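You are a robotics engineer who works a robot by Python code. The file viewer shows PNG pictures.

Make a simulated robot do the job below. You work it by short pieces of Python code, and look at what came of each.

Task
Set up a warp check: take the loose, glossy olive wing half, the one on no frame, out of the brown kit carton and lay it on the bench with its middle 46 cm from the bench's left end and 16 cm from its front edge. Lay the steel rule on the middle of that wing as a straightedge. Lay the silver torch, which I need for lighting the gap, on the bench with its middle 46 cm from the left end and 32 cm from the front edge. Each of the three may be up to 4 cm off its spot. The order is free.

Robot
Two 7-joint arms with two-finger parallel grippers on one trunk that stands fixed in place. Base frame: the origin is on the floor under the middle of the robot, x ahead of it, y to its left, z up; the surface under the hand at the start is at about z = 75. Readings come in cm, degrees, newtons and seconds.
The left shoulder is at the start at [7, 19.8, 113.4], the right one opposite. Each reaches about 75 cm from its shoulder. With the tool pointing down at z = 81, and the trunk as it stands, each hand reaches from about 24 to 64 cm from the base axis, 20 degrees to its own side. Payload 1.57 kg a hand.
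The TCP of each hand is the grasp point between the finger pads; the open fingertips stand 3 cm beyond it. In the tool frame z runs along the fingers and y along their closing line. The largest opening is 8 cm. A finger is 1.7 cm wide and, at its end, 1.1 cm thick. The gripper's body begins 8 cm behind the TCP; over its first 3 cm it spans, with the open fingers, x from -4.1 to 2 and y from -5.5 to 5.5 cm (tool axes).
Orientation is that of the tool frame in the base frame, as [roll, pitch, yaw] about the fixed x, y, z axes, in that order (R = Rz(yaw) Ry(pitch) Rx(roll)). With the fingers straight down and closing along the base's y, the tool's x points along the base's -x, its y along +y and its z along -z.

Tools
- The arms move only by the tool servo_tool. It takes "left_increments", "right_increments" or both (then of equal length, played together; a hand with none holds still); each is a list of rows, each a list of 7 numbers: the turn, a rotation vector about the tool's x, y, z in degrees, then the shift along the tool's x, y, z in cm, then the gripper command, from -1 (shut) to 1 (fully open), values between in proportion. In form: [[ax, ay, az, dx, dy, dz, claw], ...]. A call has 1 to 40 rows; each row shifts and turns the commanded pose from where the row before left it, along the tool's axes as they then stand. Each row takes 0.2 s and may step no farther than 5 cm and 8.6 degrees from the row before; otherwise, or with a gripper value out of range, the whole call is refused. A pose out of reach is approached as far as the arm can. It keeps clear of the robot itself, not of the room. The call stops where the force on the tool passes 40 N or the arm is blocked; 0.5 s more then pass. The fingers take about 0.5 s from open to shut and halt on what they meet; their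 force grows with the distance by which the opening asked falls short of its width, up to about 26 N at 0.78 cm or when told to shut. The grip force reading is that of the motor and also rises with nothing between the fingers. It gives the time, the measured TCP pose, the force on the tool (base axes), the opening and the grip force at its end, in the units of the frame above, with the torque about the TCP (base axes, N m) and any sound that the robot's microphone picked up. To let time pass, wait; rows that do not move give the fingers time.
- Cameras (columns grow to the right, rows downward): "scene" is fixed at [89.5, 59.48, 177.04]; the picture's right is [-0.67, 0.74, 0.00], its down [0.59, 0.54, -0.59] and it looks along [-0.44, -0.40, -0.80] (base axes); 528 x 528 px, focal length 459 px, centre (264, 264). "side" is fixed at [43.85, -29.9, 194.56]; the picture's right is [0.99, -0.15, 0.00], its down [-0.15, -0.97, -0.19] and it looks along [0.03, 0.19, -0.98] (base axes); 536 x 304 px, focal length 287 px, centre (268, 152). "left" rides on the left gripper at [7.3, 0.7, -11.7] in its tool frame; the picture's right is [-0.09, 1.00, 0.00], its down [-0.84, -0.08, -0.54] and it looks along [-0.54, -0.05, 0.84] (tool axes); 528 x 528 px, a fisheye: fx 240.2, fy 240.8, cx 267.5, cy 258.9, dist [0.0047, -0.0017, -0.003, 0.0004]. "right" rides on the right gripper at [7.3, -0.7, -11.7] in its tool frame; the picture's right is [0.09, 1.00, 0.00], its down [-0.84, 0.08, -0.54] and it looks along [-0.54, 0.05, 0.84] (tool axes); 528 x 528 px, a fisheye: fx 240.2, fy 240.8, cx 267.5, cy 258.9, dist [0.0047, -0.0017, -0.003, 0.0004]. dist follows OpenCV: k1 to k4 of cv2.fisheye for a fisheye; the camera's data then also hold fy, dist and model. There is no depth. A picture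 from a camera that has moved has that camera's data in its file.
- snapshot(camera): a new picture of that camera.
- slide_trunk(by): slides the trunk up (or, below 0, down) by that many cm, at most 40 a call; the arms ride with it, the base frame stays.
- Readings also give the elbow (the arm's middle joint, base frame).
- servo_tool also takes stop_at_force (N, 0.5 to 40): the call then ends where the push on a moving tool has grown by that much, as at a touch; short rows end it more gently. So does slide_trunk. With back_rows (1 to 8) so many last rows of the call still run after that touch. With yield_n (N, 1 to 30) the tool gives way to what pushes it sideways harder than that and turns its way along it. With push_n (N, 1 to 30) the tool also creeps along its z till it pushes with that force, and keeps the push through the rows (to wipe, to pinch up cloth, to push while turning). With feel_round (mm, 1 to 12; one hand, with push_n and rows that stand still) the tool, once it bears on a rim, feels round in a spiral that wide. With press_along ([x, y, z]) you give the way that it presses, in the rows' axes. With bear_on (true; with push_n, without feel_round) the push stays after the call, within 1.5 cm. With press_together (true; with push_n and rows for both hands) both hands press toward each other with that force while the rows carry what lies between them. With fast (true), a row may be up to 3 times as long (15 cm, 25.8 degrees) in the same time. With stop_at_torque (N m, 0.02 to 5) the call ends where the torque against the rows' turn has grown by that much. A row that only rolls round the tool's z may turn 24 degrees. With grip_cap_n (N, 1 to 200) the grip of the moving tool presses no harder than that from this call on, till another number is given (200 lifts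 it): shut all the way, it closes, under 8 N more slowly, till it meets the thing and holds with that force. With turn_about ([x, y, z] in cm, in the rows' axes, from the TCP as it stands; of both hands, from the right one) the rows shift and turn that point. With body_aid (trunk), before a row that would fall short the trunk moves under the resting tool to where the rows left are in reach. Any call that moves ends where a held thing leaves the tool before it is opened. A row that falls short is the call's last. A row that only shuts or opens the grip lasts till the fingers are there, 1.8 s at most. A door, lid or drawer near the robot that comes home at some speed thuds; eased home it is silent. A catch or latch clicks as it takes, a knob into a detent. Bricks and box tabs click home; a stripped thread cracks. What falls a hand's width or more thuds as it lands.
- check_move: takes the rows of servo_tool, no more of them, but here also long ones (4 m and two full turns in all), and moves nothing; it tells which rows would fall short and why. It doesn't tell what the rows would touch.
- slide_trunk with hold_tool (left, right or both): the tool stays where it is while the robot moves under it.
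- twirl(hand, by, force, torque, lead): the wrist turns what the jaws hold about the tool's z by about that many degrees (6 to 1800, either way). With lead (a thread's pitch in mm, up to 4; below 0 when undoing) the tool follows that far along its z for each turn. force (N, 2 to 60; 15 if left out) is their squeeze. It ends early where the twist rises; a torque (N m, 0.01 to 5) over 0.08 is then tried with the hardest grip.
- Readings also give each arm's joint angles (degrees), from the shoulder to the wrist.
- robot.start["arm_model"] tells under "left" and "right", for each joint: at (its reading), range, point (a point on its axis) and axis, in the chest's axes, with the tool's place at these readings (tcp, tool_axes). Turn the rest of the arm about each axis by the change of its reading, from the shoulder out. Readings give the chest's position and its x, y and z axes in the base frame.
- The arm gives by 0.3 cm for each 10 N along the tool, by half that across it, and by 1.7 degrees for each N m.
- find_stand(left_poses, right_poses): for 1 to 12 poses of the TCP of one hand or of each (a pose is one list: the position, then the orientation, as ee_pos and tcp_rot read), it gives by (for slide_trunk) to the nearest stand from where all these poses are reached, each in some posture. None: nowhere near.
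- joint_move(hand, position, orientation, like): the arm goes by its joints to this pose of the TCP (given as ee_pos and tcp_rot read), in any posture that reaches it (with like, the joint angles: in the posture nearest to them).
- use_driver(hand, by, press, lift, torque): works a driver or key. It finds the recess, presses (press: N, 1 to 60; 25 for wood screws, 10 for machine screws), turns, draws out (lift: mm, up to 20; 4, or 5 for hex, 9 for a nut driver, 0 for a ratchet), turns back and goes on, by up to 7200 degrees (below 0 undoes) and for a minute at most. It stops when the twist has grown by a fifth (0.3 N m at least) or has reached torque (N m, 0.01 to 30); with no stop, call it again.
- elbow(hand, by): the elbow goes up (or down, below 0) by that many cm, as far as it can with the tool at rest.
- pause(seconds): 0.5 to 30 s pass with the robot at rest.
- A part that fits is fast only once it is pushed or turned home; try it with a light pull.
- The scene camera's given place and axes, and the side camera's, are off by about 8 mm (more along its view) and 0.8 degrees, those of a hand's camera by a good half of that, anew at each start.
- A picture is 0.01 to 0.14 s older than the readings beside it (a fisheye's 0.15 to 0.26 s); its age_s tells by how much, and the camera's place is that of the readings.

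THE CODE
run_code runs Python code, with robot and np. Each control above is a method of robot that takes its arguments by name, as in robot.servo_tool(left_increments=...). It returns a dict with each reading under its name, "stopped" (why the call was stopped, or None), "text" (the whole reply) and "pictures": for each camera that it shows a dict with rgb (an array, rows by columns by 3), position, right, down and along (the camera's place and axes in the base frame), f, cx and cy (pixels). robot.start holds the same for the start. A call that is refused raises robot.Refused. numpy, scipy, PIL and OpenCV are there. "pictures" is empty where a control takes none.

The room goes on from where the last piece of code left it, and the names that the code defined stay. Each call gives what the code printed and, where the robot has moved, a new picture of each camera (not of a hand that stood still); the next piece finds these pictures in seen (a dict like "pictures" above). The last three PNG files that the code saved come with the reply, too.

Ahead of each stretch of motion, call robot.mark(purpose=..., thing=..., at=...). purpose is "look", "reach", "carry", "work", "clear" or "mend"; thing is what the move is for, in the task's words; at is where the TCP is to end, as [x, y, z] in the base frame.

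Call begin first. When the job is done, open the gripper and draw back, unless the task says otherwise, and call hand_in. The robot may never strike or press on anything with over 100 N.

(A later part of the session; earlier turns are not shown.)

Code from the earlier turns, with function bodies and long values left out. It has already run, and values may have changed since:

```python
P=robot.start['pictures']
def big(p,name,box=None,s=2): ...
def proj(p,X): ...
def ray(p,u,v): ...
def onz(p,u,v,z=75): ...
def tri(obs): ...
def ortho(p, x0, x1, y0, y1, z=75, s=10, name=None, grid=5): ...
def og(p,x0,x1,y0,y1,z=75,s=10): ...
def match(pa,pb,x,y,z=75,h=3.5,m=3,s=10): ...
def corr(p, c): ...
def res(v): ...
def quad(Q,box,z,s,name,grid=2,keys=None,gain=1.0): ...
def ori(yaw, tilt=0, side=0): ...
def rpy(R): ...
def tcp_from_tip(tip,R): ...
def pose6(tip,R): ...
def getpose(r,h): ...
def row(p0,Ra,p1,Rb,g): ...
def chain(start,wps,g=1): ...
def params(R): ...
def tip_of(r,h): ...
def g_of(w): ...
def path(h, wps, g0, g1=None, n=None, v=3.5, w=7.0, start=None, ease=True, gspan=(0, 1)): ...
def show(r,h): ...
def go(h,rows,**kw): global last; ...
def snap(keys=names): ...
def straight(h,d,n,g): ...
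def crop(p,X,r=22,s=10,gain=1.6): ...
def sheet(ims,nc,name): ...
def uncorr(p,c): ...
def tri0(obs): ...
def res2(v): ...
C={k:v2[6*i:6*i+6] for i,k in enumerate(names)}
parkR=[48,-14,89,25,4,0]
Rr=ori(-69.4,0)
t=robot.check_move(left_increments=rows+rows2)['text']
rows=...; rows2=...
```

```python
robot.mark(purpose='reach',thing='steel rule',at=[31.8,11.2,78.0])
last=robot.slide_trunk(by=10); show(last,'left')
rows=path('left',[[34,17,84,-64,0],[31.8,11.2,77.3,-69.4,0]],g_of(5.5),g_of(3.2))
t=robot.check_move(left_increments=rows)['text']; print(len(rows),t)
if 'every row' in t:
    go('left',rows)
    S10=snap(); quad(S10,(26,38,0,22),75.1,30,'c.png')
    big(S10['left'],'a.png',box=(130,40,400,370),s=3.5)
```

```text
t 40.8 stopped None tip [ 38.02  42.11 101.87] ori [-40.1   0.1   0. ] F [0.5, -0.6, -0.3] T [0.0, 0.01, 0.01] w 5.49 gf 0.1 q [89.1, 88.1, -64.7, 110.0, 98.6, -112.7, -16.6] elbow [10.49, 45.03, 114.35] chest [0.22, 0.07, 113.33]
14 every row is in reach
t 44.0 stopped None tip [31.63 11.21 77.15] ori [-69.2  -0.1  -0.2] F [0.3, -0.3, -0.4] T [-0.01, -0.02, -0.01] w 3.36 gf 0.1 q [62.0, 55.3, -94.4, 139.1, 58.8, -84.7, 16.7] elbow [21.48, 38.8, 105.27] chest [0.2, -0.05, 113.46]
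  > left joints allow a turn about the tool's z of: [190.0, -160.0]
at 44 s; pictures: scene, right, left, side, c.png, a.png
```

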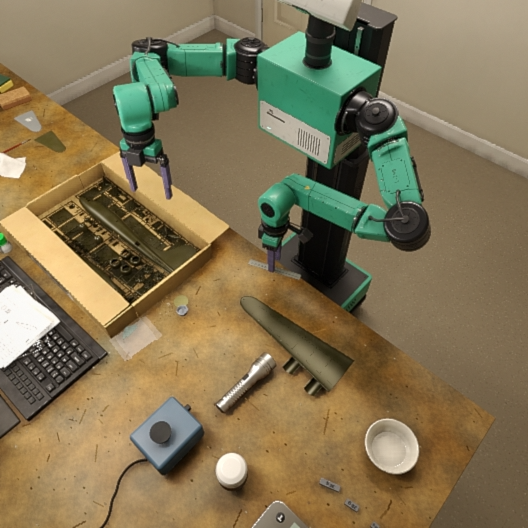

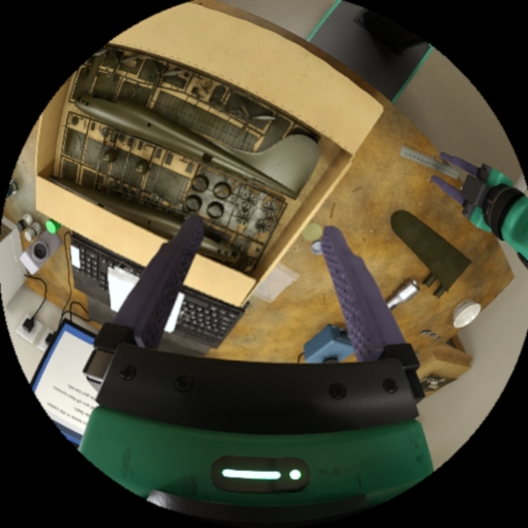

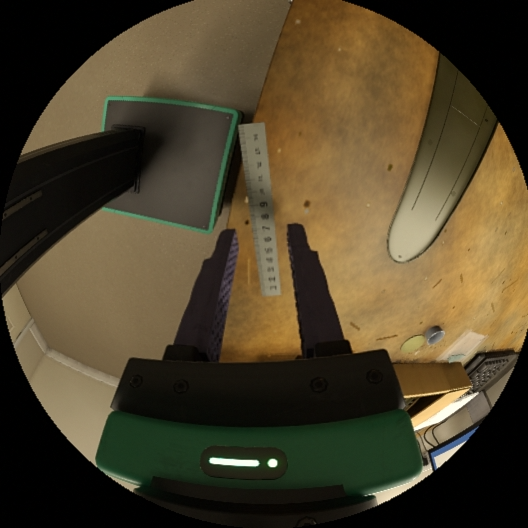

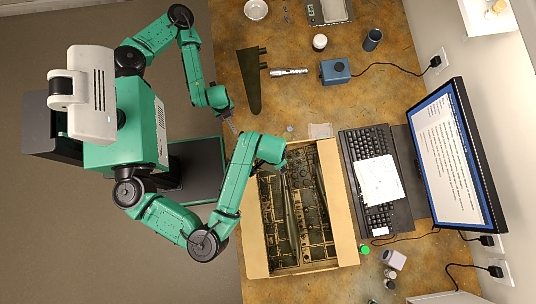

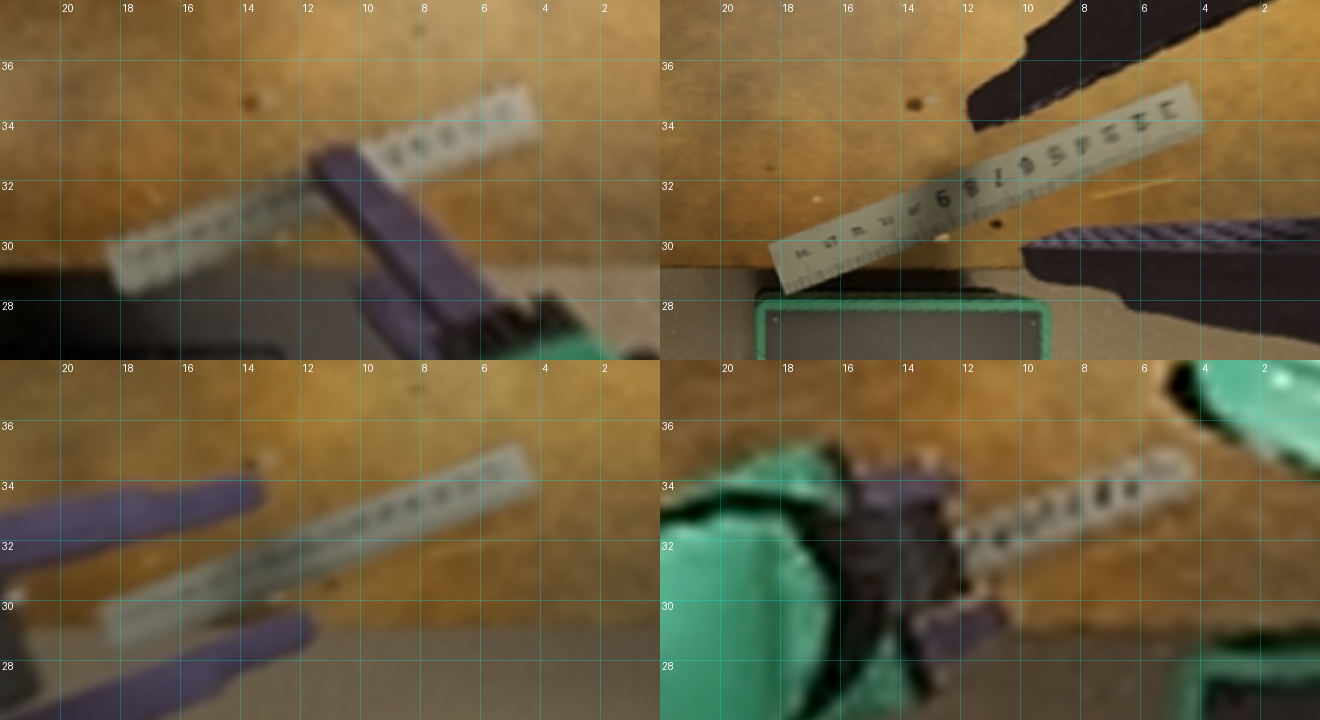

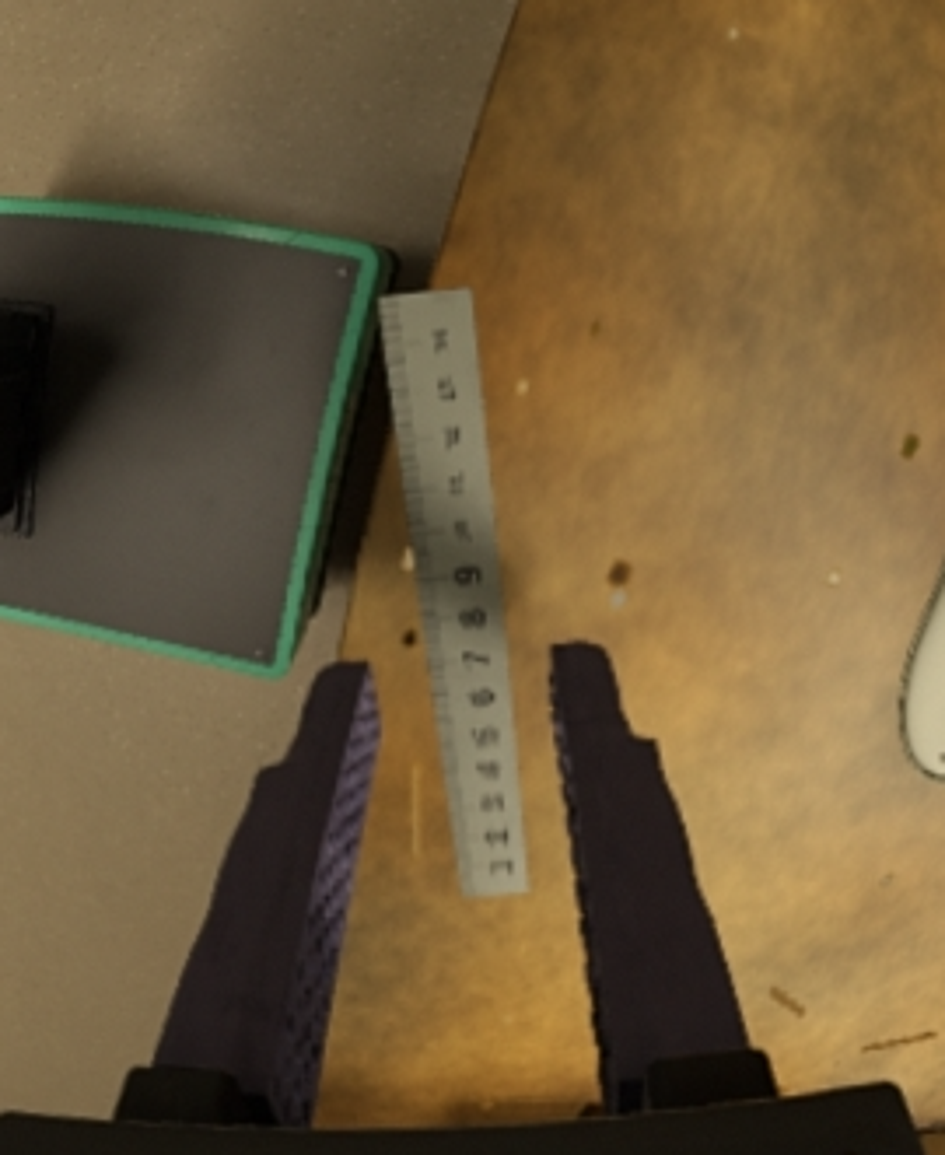

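```python
g=g_of(2.8)
mid=[31.7,11.2,75.5]
rows=path('left',[mid+[-69.3,0]],g,n=3,ease=False)+path('left',[[31.7,11.2,74.75,-69.3,0]],g,n=7,ease=False,start=(tcp_from_tip(mid,ori(-69.3)),ori(-69.3)))+[[0,0,0,0,0,0,g]]*2
go('left',rows,stop_at_force=2.5)
S11=snap(['left']); big(S11['left'],'a.png',box=(190,110,340,320),s=5)
```

```text
t 46.8 stopped stopped in row 11 (left hand): the force on the tool changed by as much as was asked; the commanded pose now lies on the row's line, as far along as the tool got tip [31.81 11.09 74.98] ori [-69.5  -0.    0. ] F [-0.2, 0.7, 2.0] T [-0.02, 0.02, 0.0] w 2.73 gf 0.0 q [60.8, 54.1, -97.9, 136.0, 54.9, -81.5, 16.3] elbow [21.46, 38.39, 104.93] chest [0.31, -0.05, 113.44]
  > left joints allow a turn about the tool's z of: [200.0, -190.0]
  > stopped in row 11 (left hand): the force on the tool changed by as much as was asked; the commanded pose now lies on the row's line, as far along as the tool got
at 47 s; pictures: scene, left, side, a.png
```

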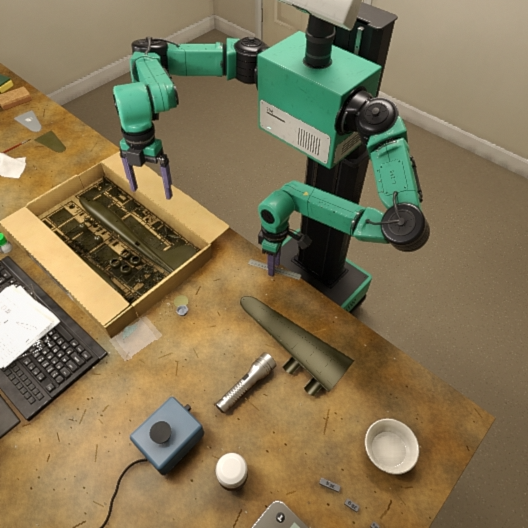

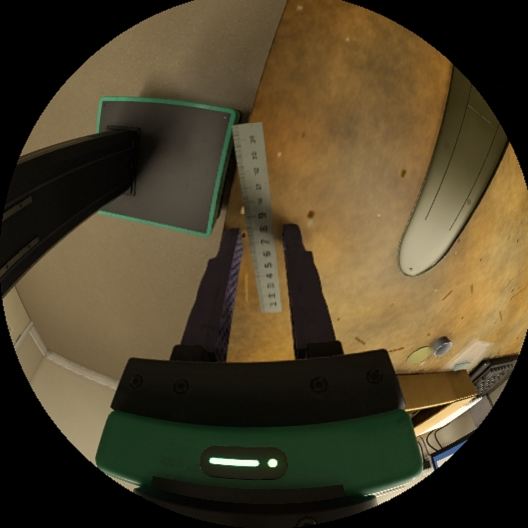

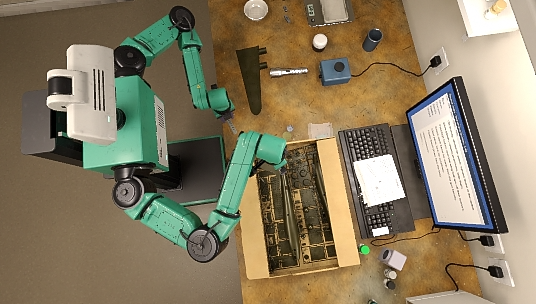

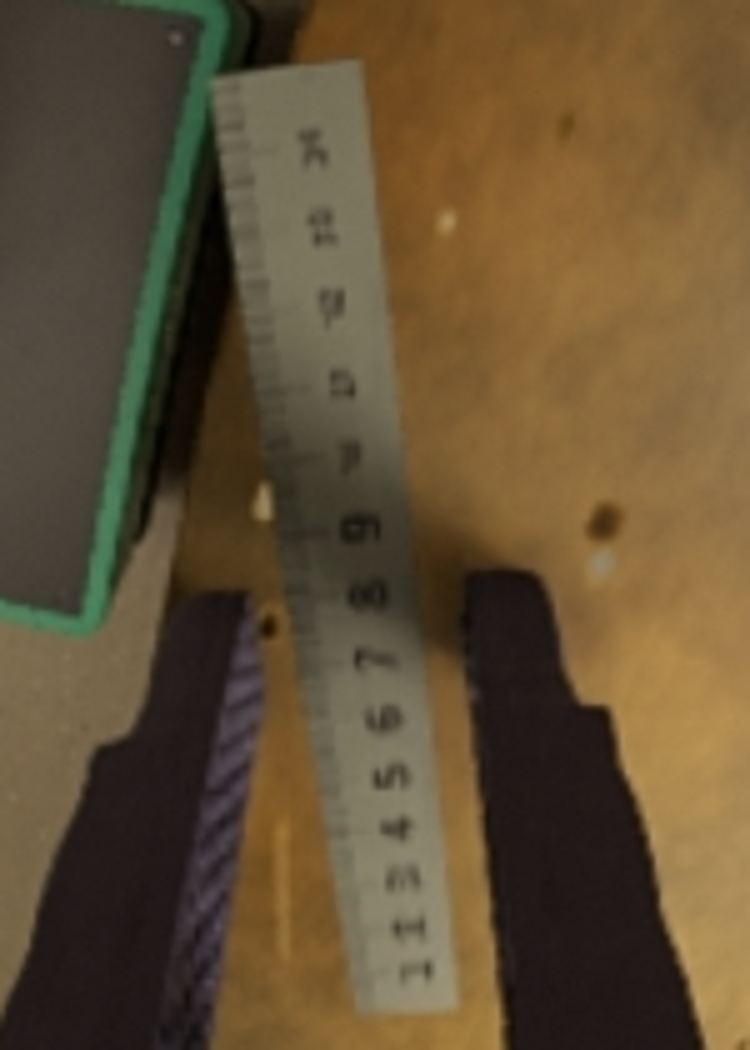

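```python
go('left',[[0,0,0,0,0,0,-1]]*2,grip_cap_n=12)
S12=snap(['left']); big(S12['left'],'a.png',box=(190,110,340,320),s=5)
```

```text
t 48.9 stopped None tip [31.86 11.32 74.97] ori [-69.6   0.   -0.1] F [0.3, -0.6, 1.6] T [-0.01, -0.07, -0.03] w 1.76 gf 10.1 q [60.7, 54.4, -97.7, 136.1, 55.1, -81.3, 15.9] elbow [21.1, 38.7, 104.89] chest [0.33, -0.09, 113.44]
  > left joints allow a turn about the tool's z of: [200.0, -190.0]
at 49 s; pictures: scene, left, side, a.png
```

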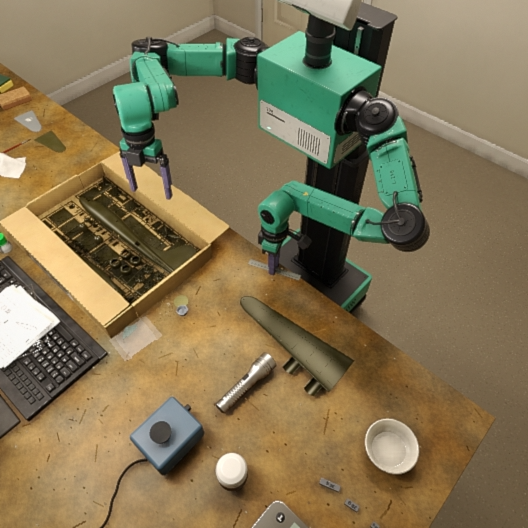

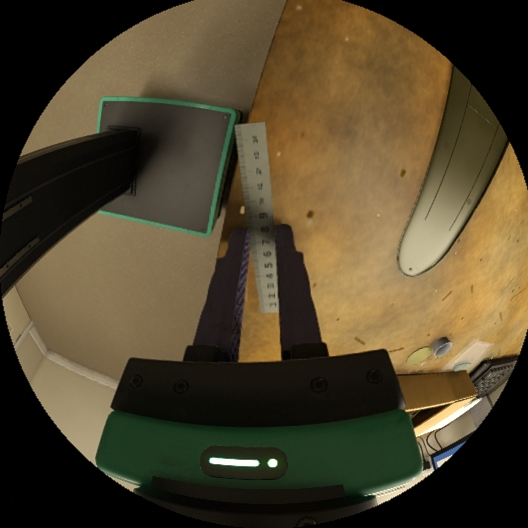

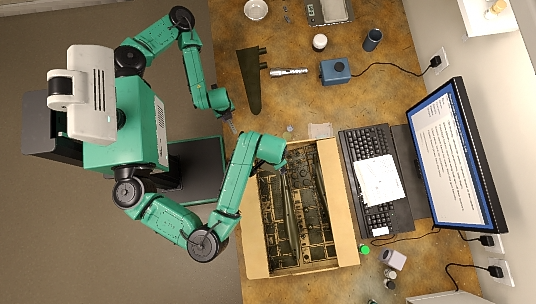

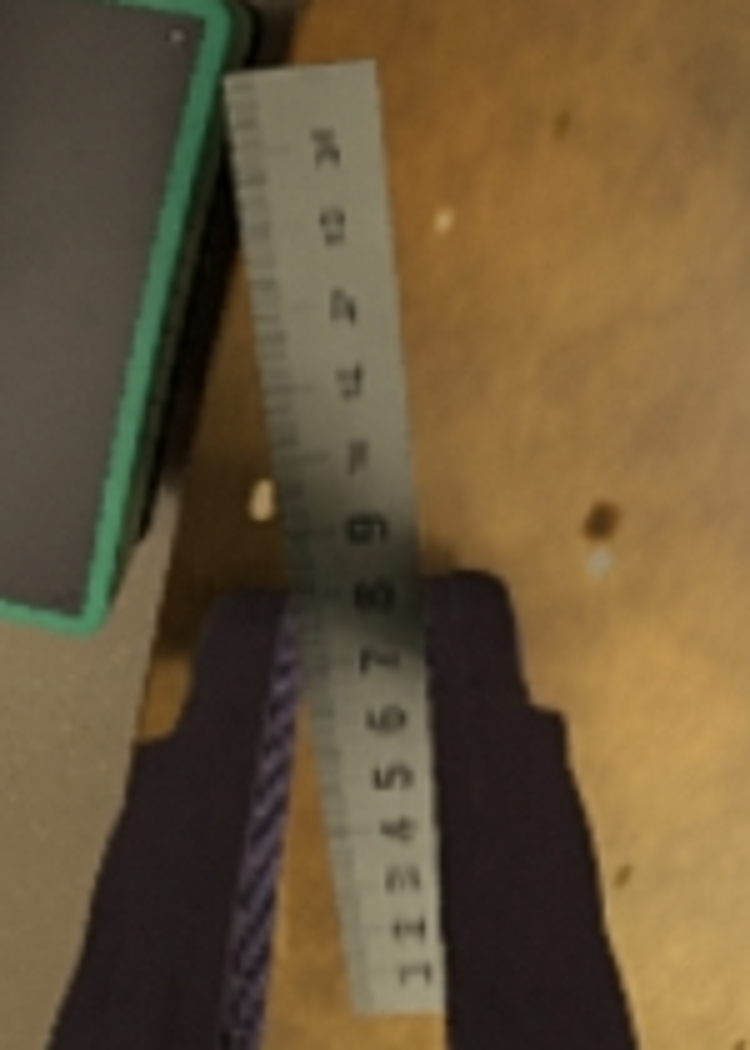

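```python
robot.mark(purpose='carry',thing='steel rule',at=[45.2,28.3,79.0])
rows=path('left',[[32.6,11.6,76.8,-70,0],[38,18.5,78.8,-79,0],[44,26.6,78.6,-88,-1],[45.2,28.3,77.2,-89.5,-1.2]],-1,v=2.2)
t=robot.check_move(left_increments=rows)['text']; print(len(rows),t)
if 'every row' in t:
    go('left',rows)
    S13=snap(); quad(S13,(36,56,8,46),76.0,18,'c.png')
    big(S13['left'],'a.png',box=(130,10,400,370),s=3.2)
```

```text
13 every row is in reach
t 52.4 stopped None tip [44.98 28.21 77.22] ori [-89.1  -1.3   0.1] F [0.3, -0.3, -0.8] T [0.0, -0.02, -0.01] w 1.76 gf 10.2 q [68.2, 64.4, -87.7, 107.9, 74.4, -77.3, -43.8] elbow [19.17, 41.42, 108.71] chest [0.36, -0.0, 113.44]
  > left joints allow a turn about the tool's z of: [130.0, -220.0]
at 52 s; pictures: scene, left, side, c.png, a.png
```

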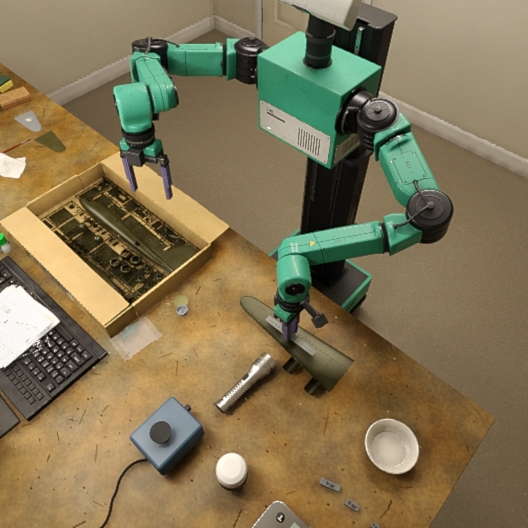

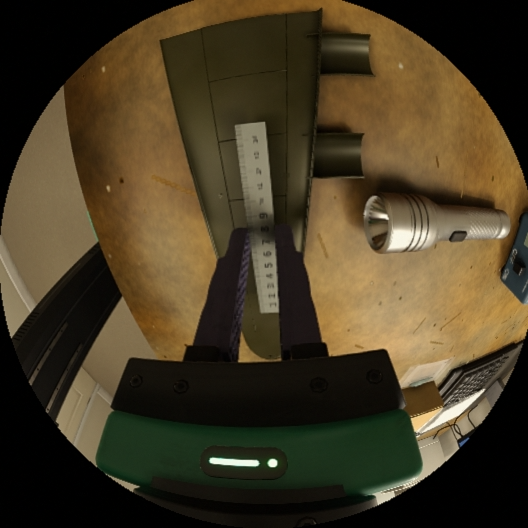

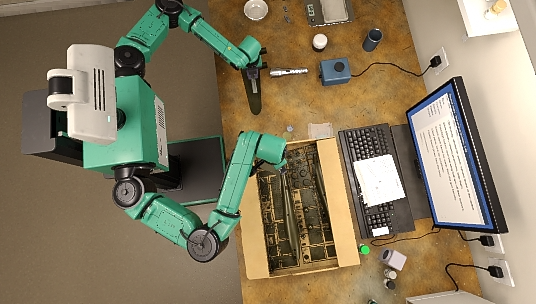

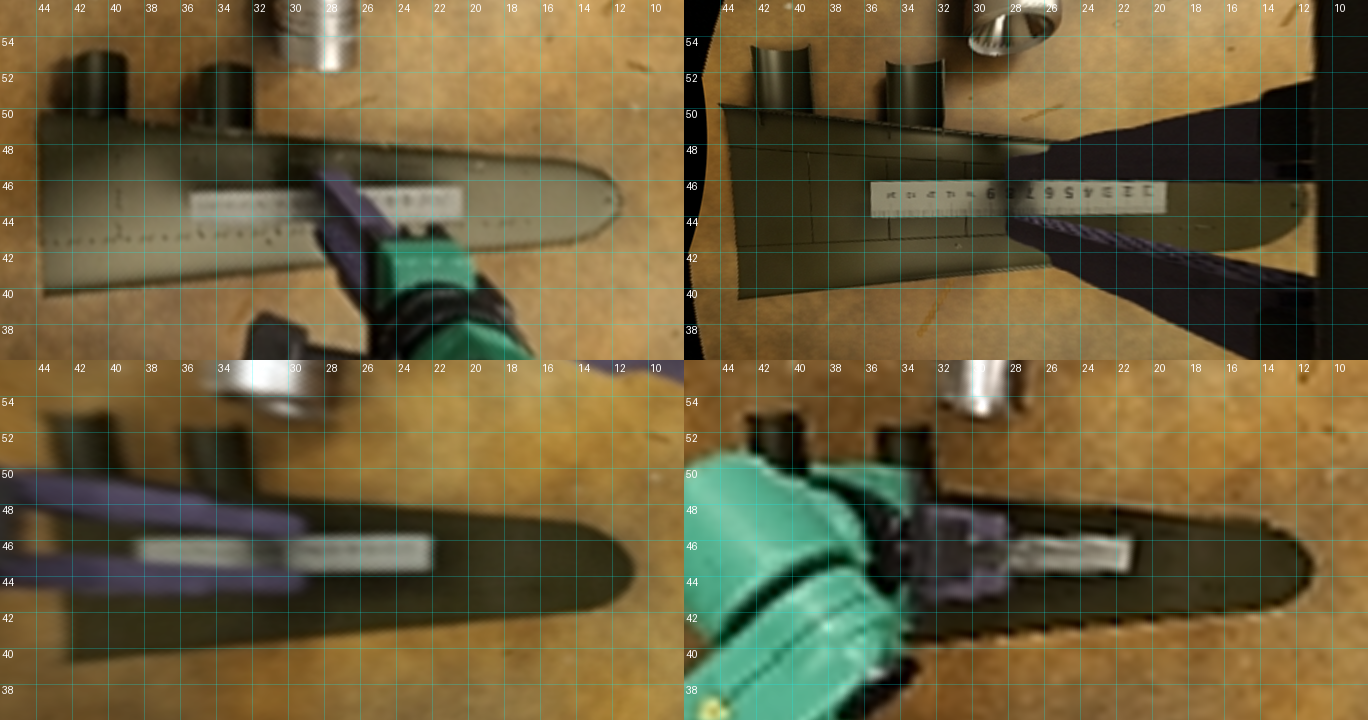

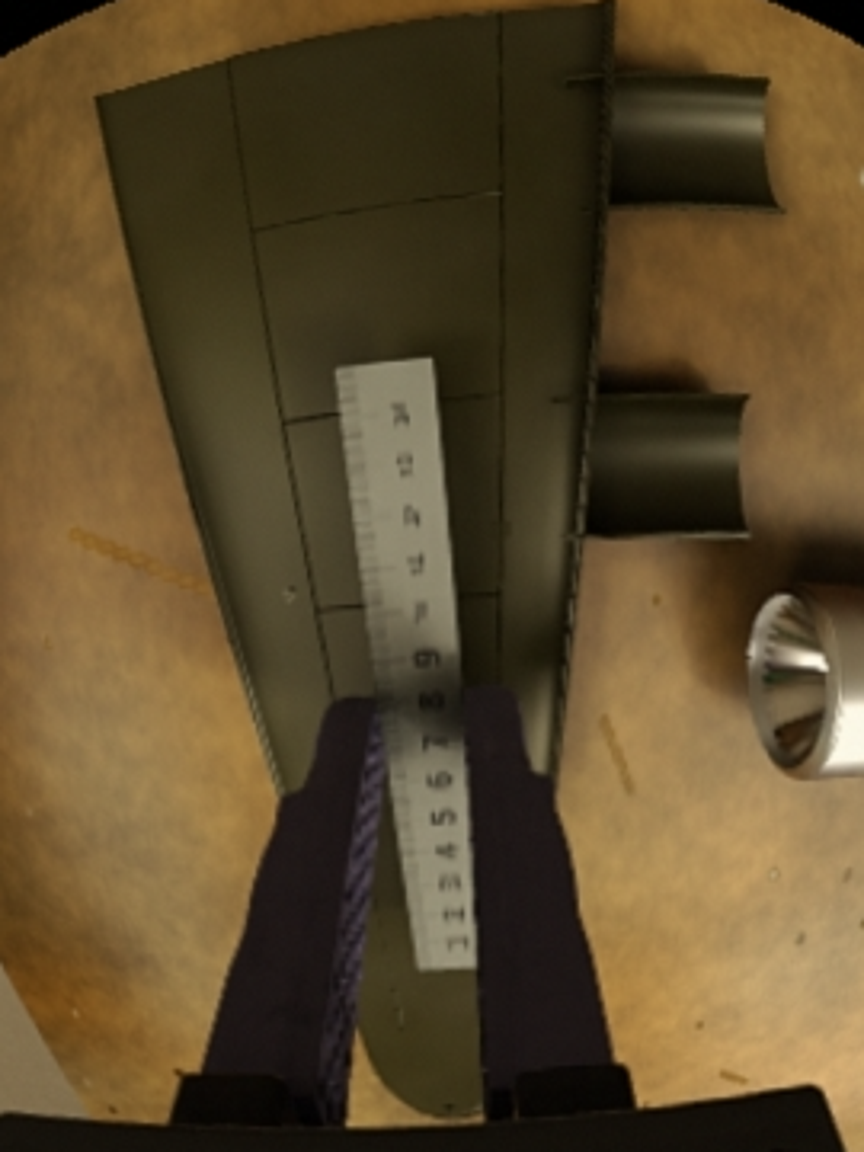

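```python
rows=path('left',[[45.15,28.2,75.15,-89.7,-0.6]],-1,n=12,ease=False)+[[0,0,0,0,0,0,-1]]*2
go('left',rows,stop_at_force=1.6)
S14=snap(); quad(S14,(36,56,8,46),75.7,18,'c.png')
big(S14['left'],'a.png',box=(130,0,400,370),s=3.2)
```

```text
t 55.4 stopped stopped in row 12 (left hand): the force on the tool changed by as much as was asked; the commanded pose now lies on the row's line, as far along as the tool got tip [45.31 28.34 75.6 ] ori [-90.1  -0.9   0.1] F [0.2, 0.4, 0.6] T [0.02, -0.02, 0.05] w 1.75 gf 10.0 q [68.3, 63.3, -90.8, 105.6, 73.9, -73.8, -45.2] elbow [19.63, 40.94, 108.41] chest [0.35, -0.01, 113.49]
  > left joints allow a turn about the tool's z of: [120.0, -220.0]
  > stopped in row 12 (left hand): the force on the tool changed by as much as was asked; the commanded pose now lies on the row's line, as far along as the tool got
at 55 s; pictures: scene, left, side, c.png, a.png
```

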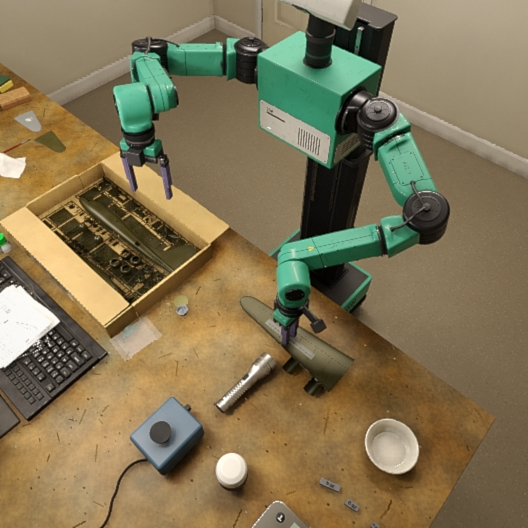

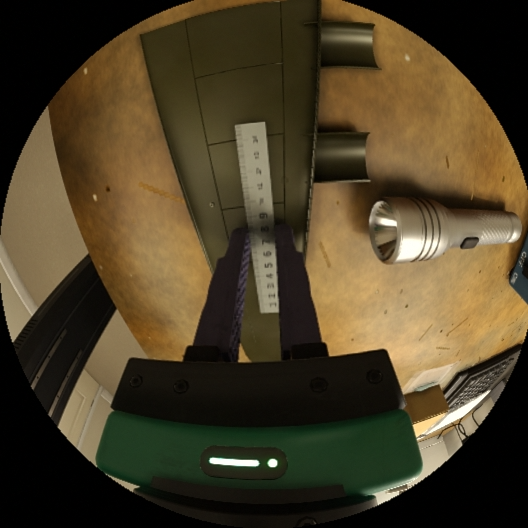

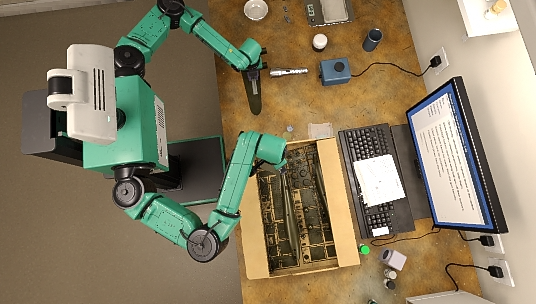

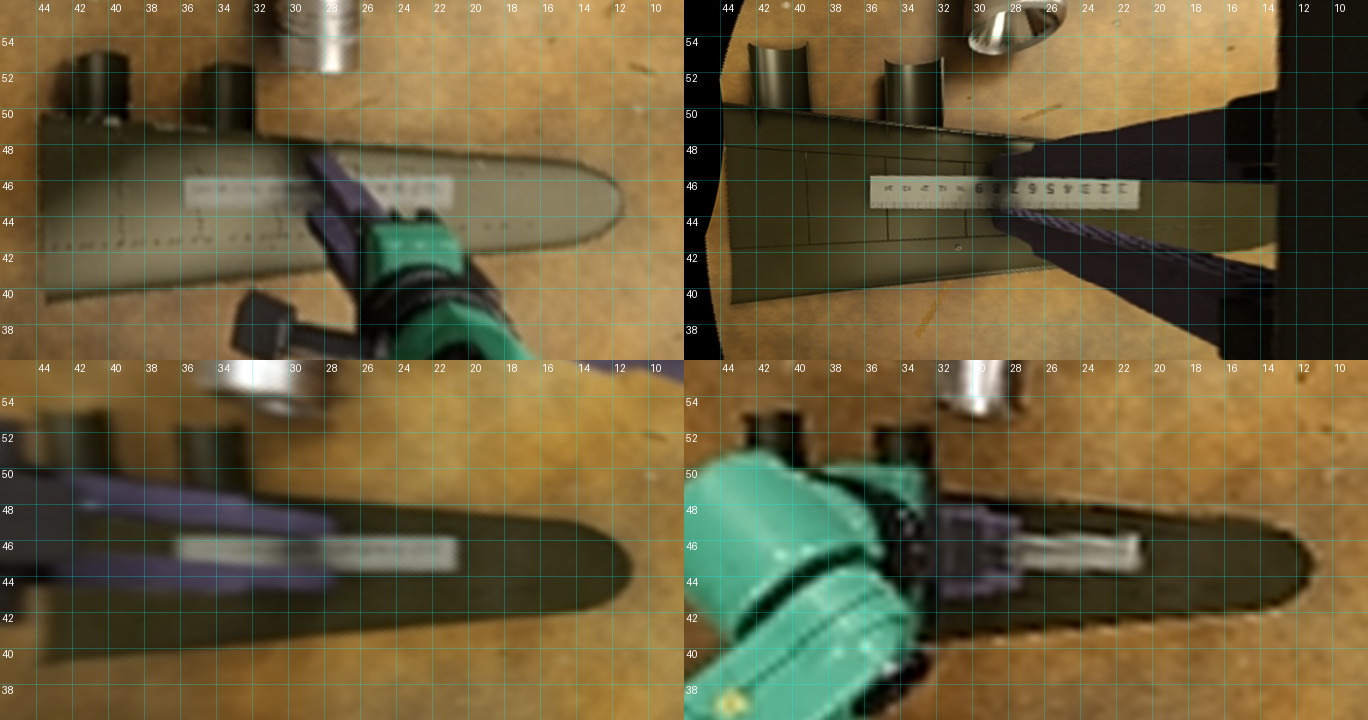

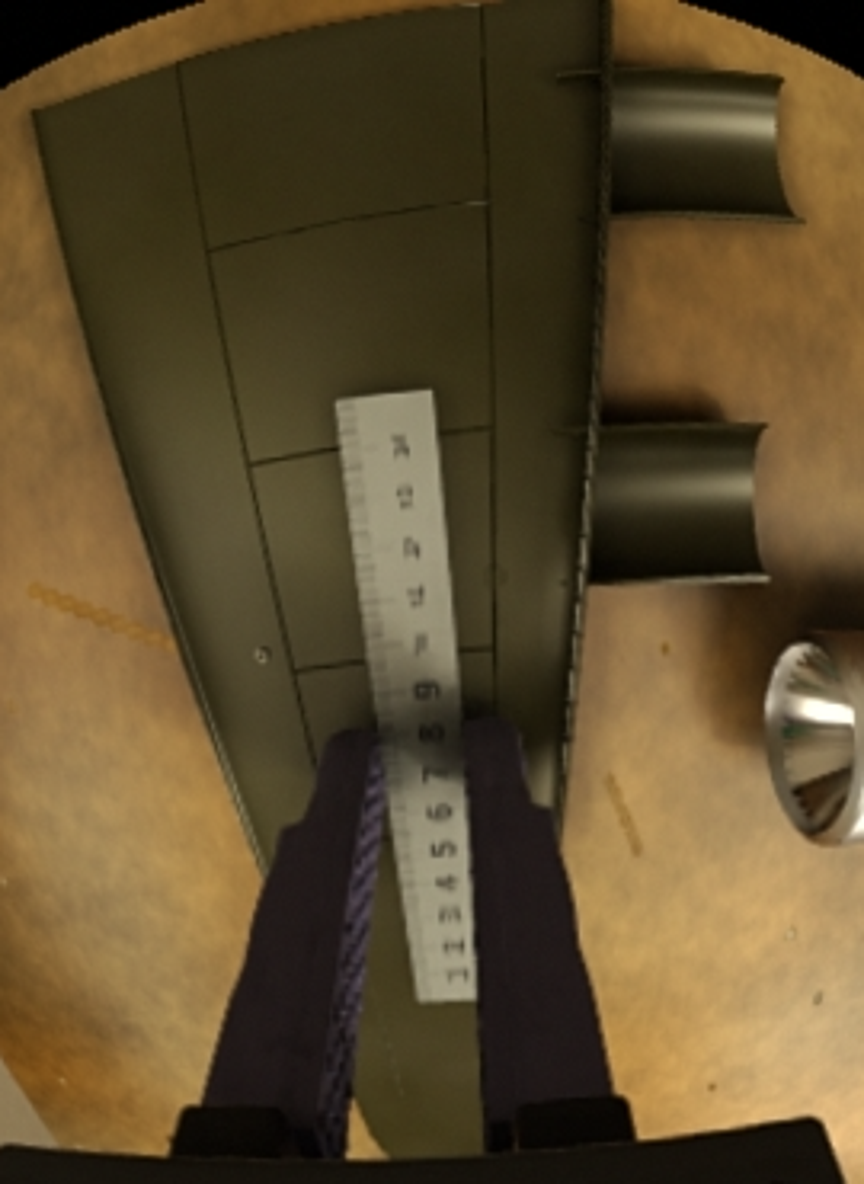

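```python
end=[43,33,95,-90,0]
robot.mark(purpose='clear',thing='steel rule',at=[43,33,98])
g=g_of(2.5)
rows=[[0,0,0,0,0,0,g]]+path('left',[[45.3,28.35,77.5,-90,-0.8],[45.1,28.8,82,-90,-0.5],end],g,1,gspan=(0.2,0.9),v=3)
t=robot.check_move(left_increments=rows)['text']; print(len(rows),t)
if 'every row' in t:
    go('left',rows)
    S15=snap(); quad(S15,(26,78,-2,80),75.6,8.5,'b.png',grid=5)
    quad(S15,(36,72,8,46),75.6,17,'c.png')
    big(S15['scene'],'a.png',s=2.5)
```

```text
10 every row is in reach
t 58.0 stopped None tip [42.97 33.03 94.8 ] ori [-90.    0.2  -0.1] F [0.2, -0.6, -0.3] T [0.03, 0.01, 0.01] w 7.86 gf 0.1 q [84.5, 76.7, -73.3, 114.5, 93.7, -100.6, -52.1] elbow [15.56, 43.46, 113.55] chest [0.28, 0.07, 113.51]
  > left joints allow a turn about the tool's z of: [120.0, -220.0]
at 58 s; pictures: scene, left, side, b.png, c.png, a.png
```

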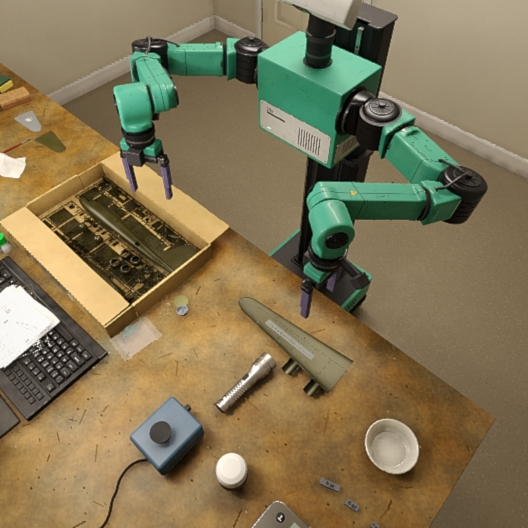

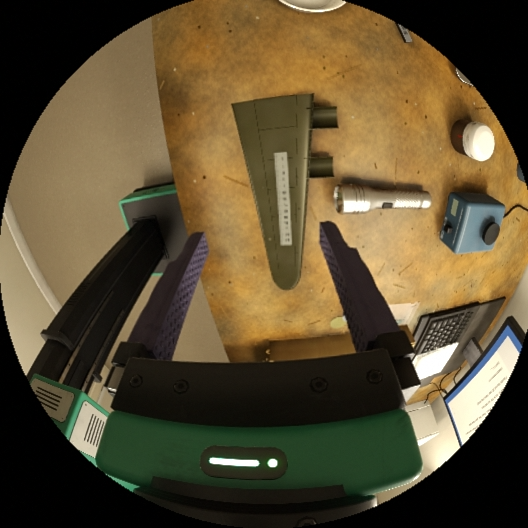

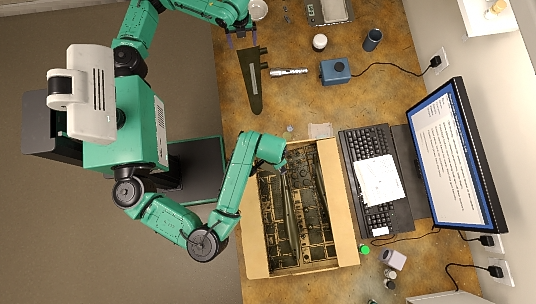

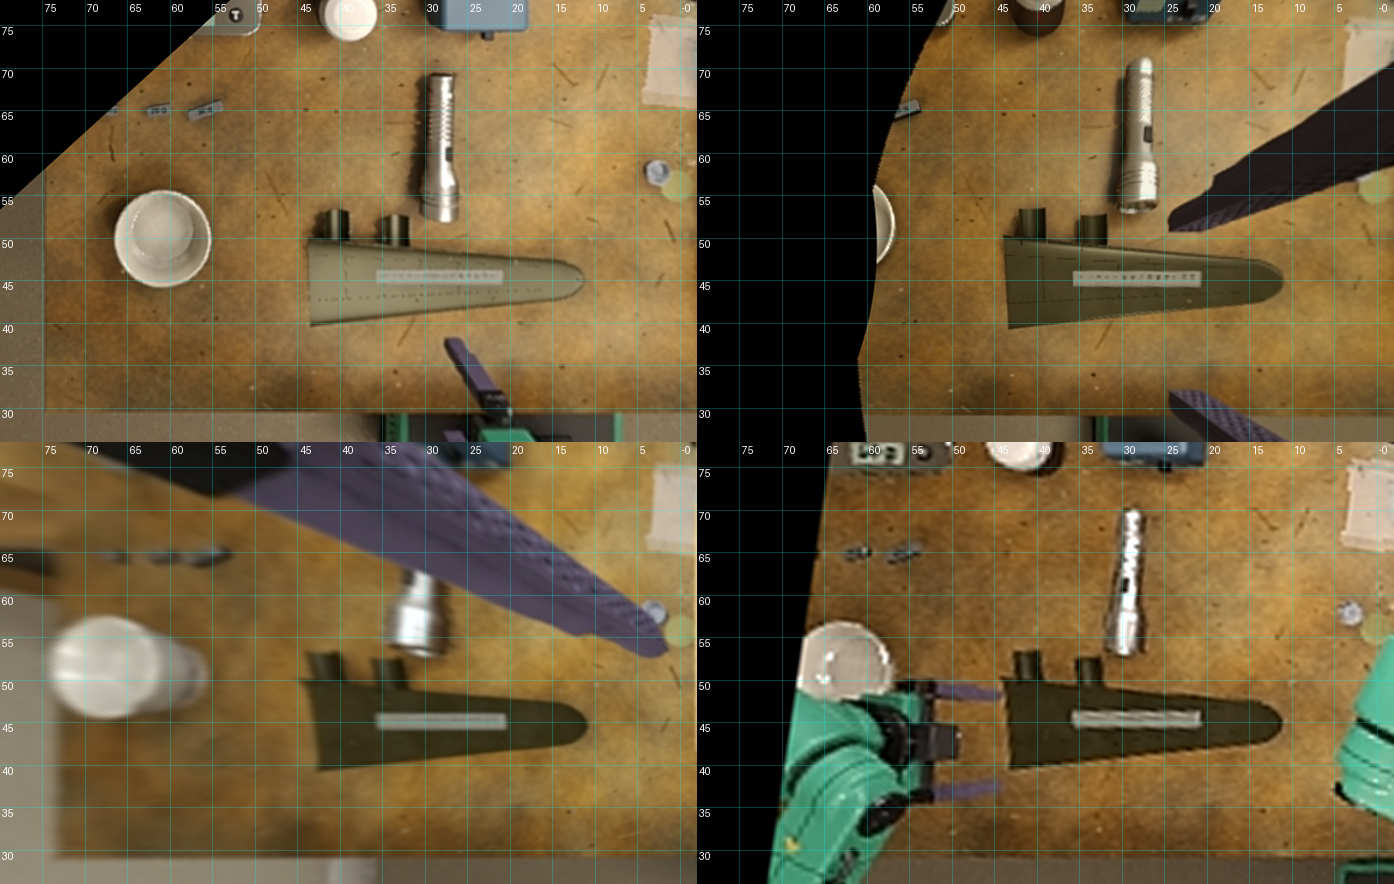

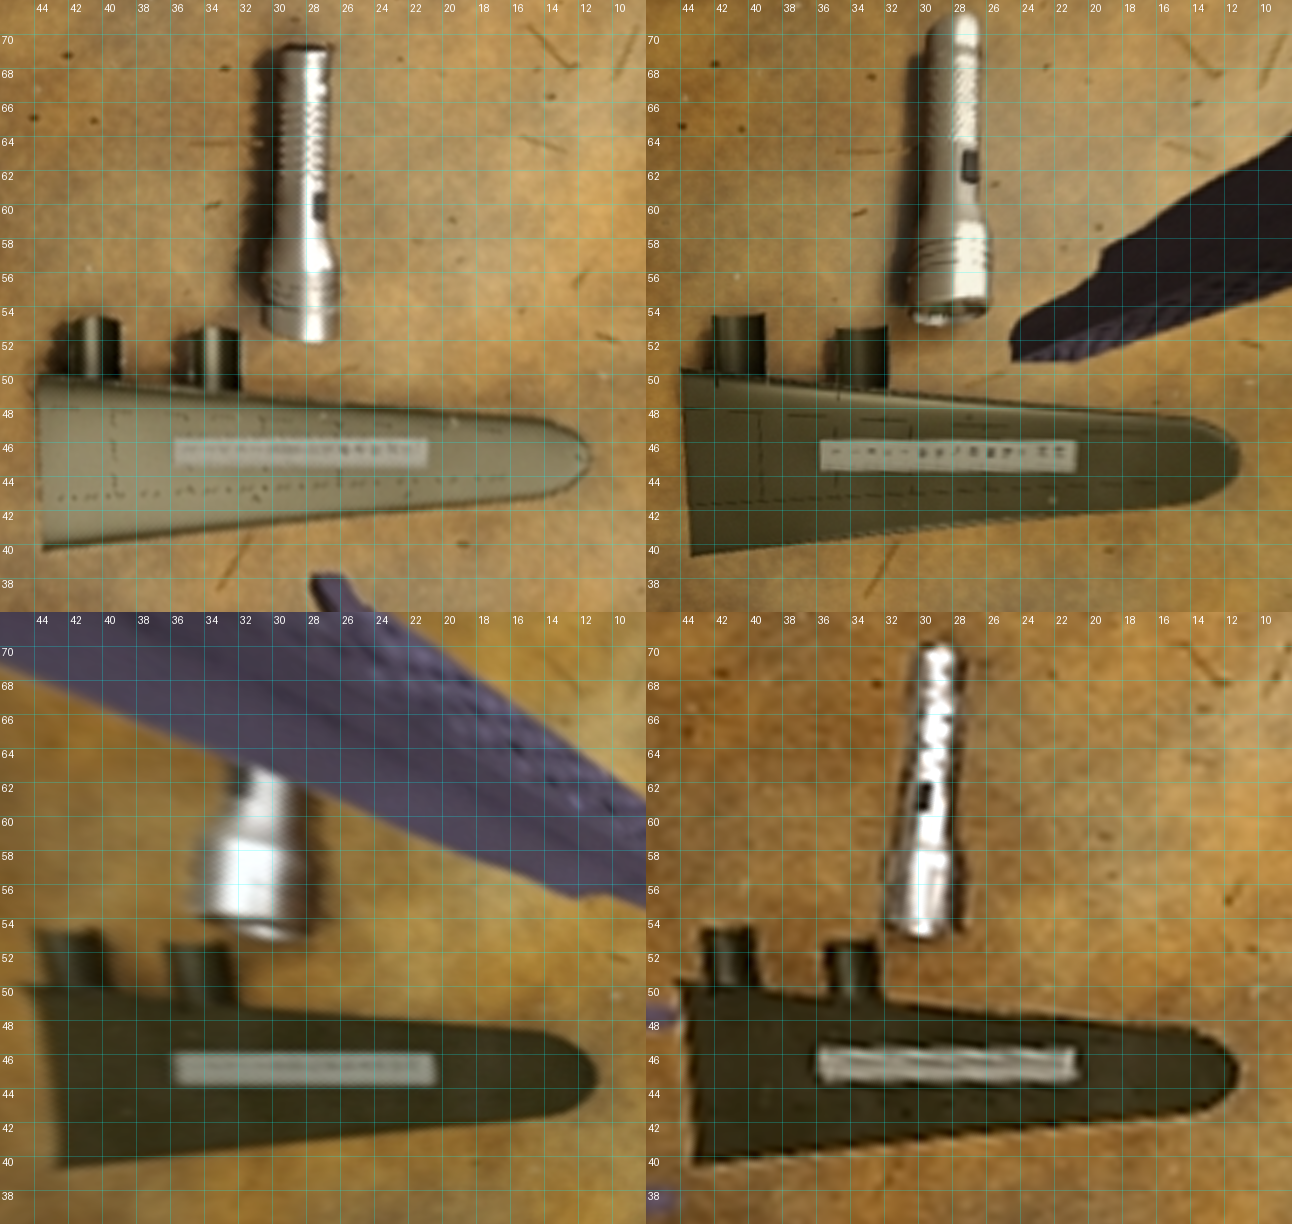

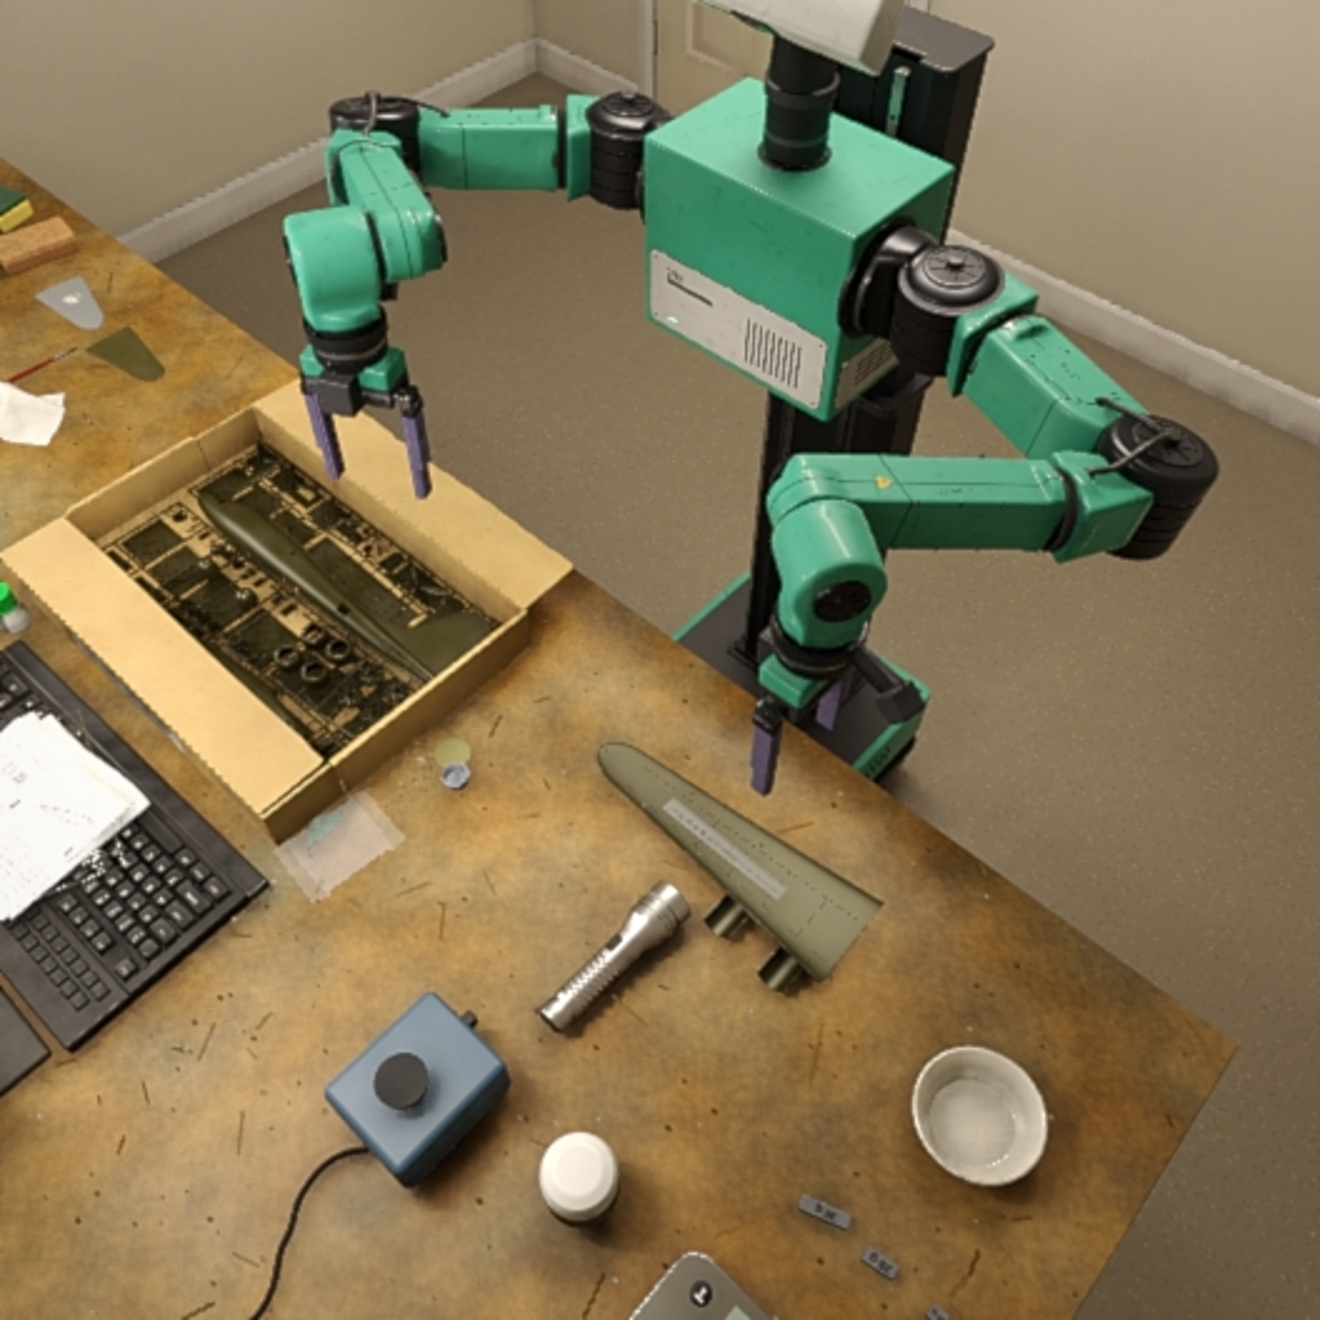

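```python
quad({'a':corr(P['right'],C['right']),'b':S15['right'],'c':corr(P['scene'],C['scene']),'d':S15['scene']},(36,72,-55,0),77.8,12.5,'a.png',grid=5,keys=list('abcd'),gain=1.6)
```

```text
at 58 s; pictures: a.png
```

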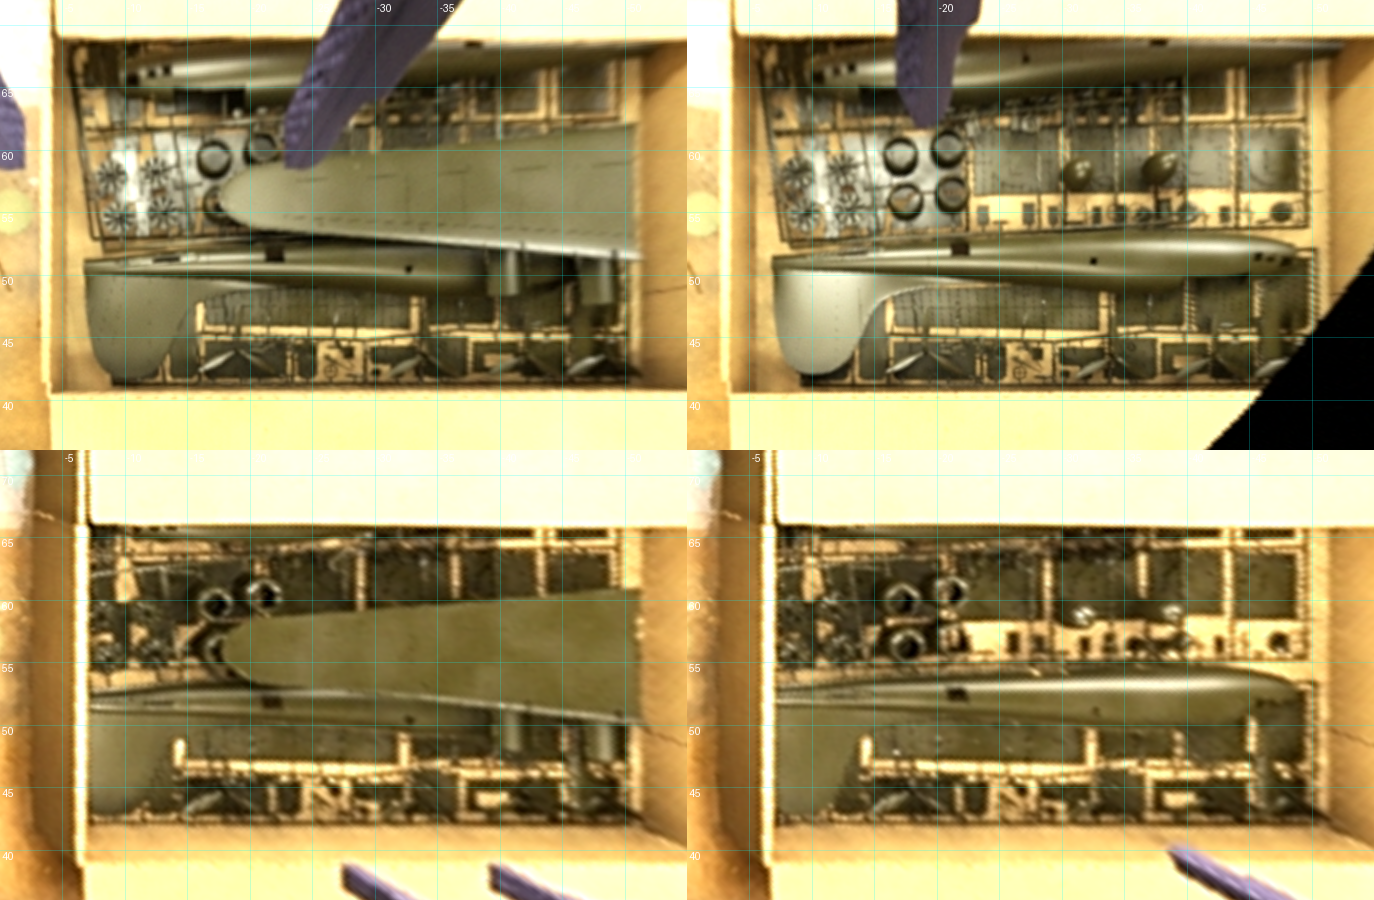

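Request:
hand_in()

```text
Handed in.
```

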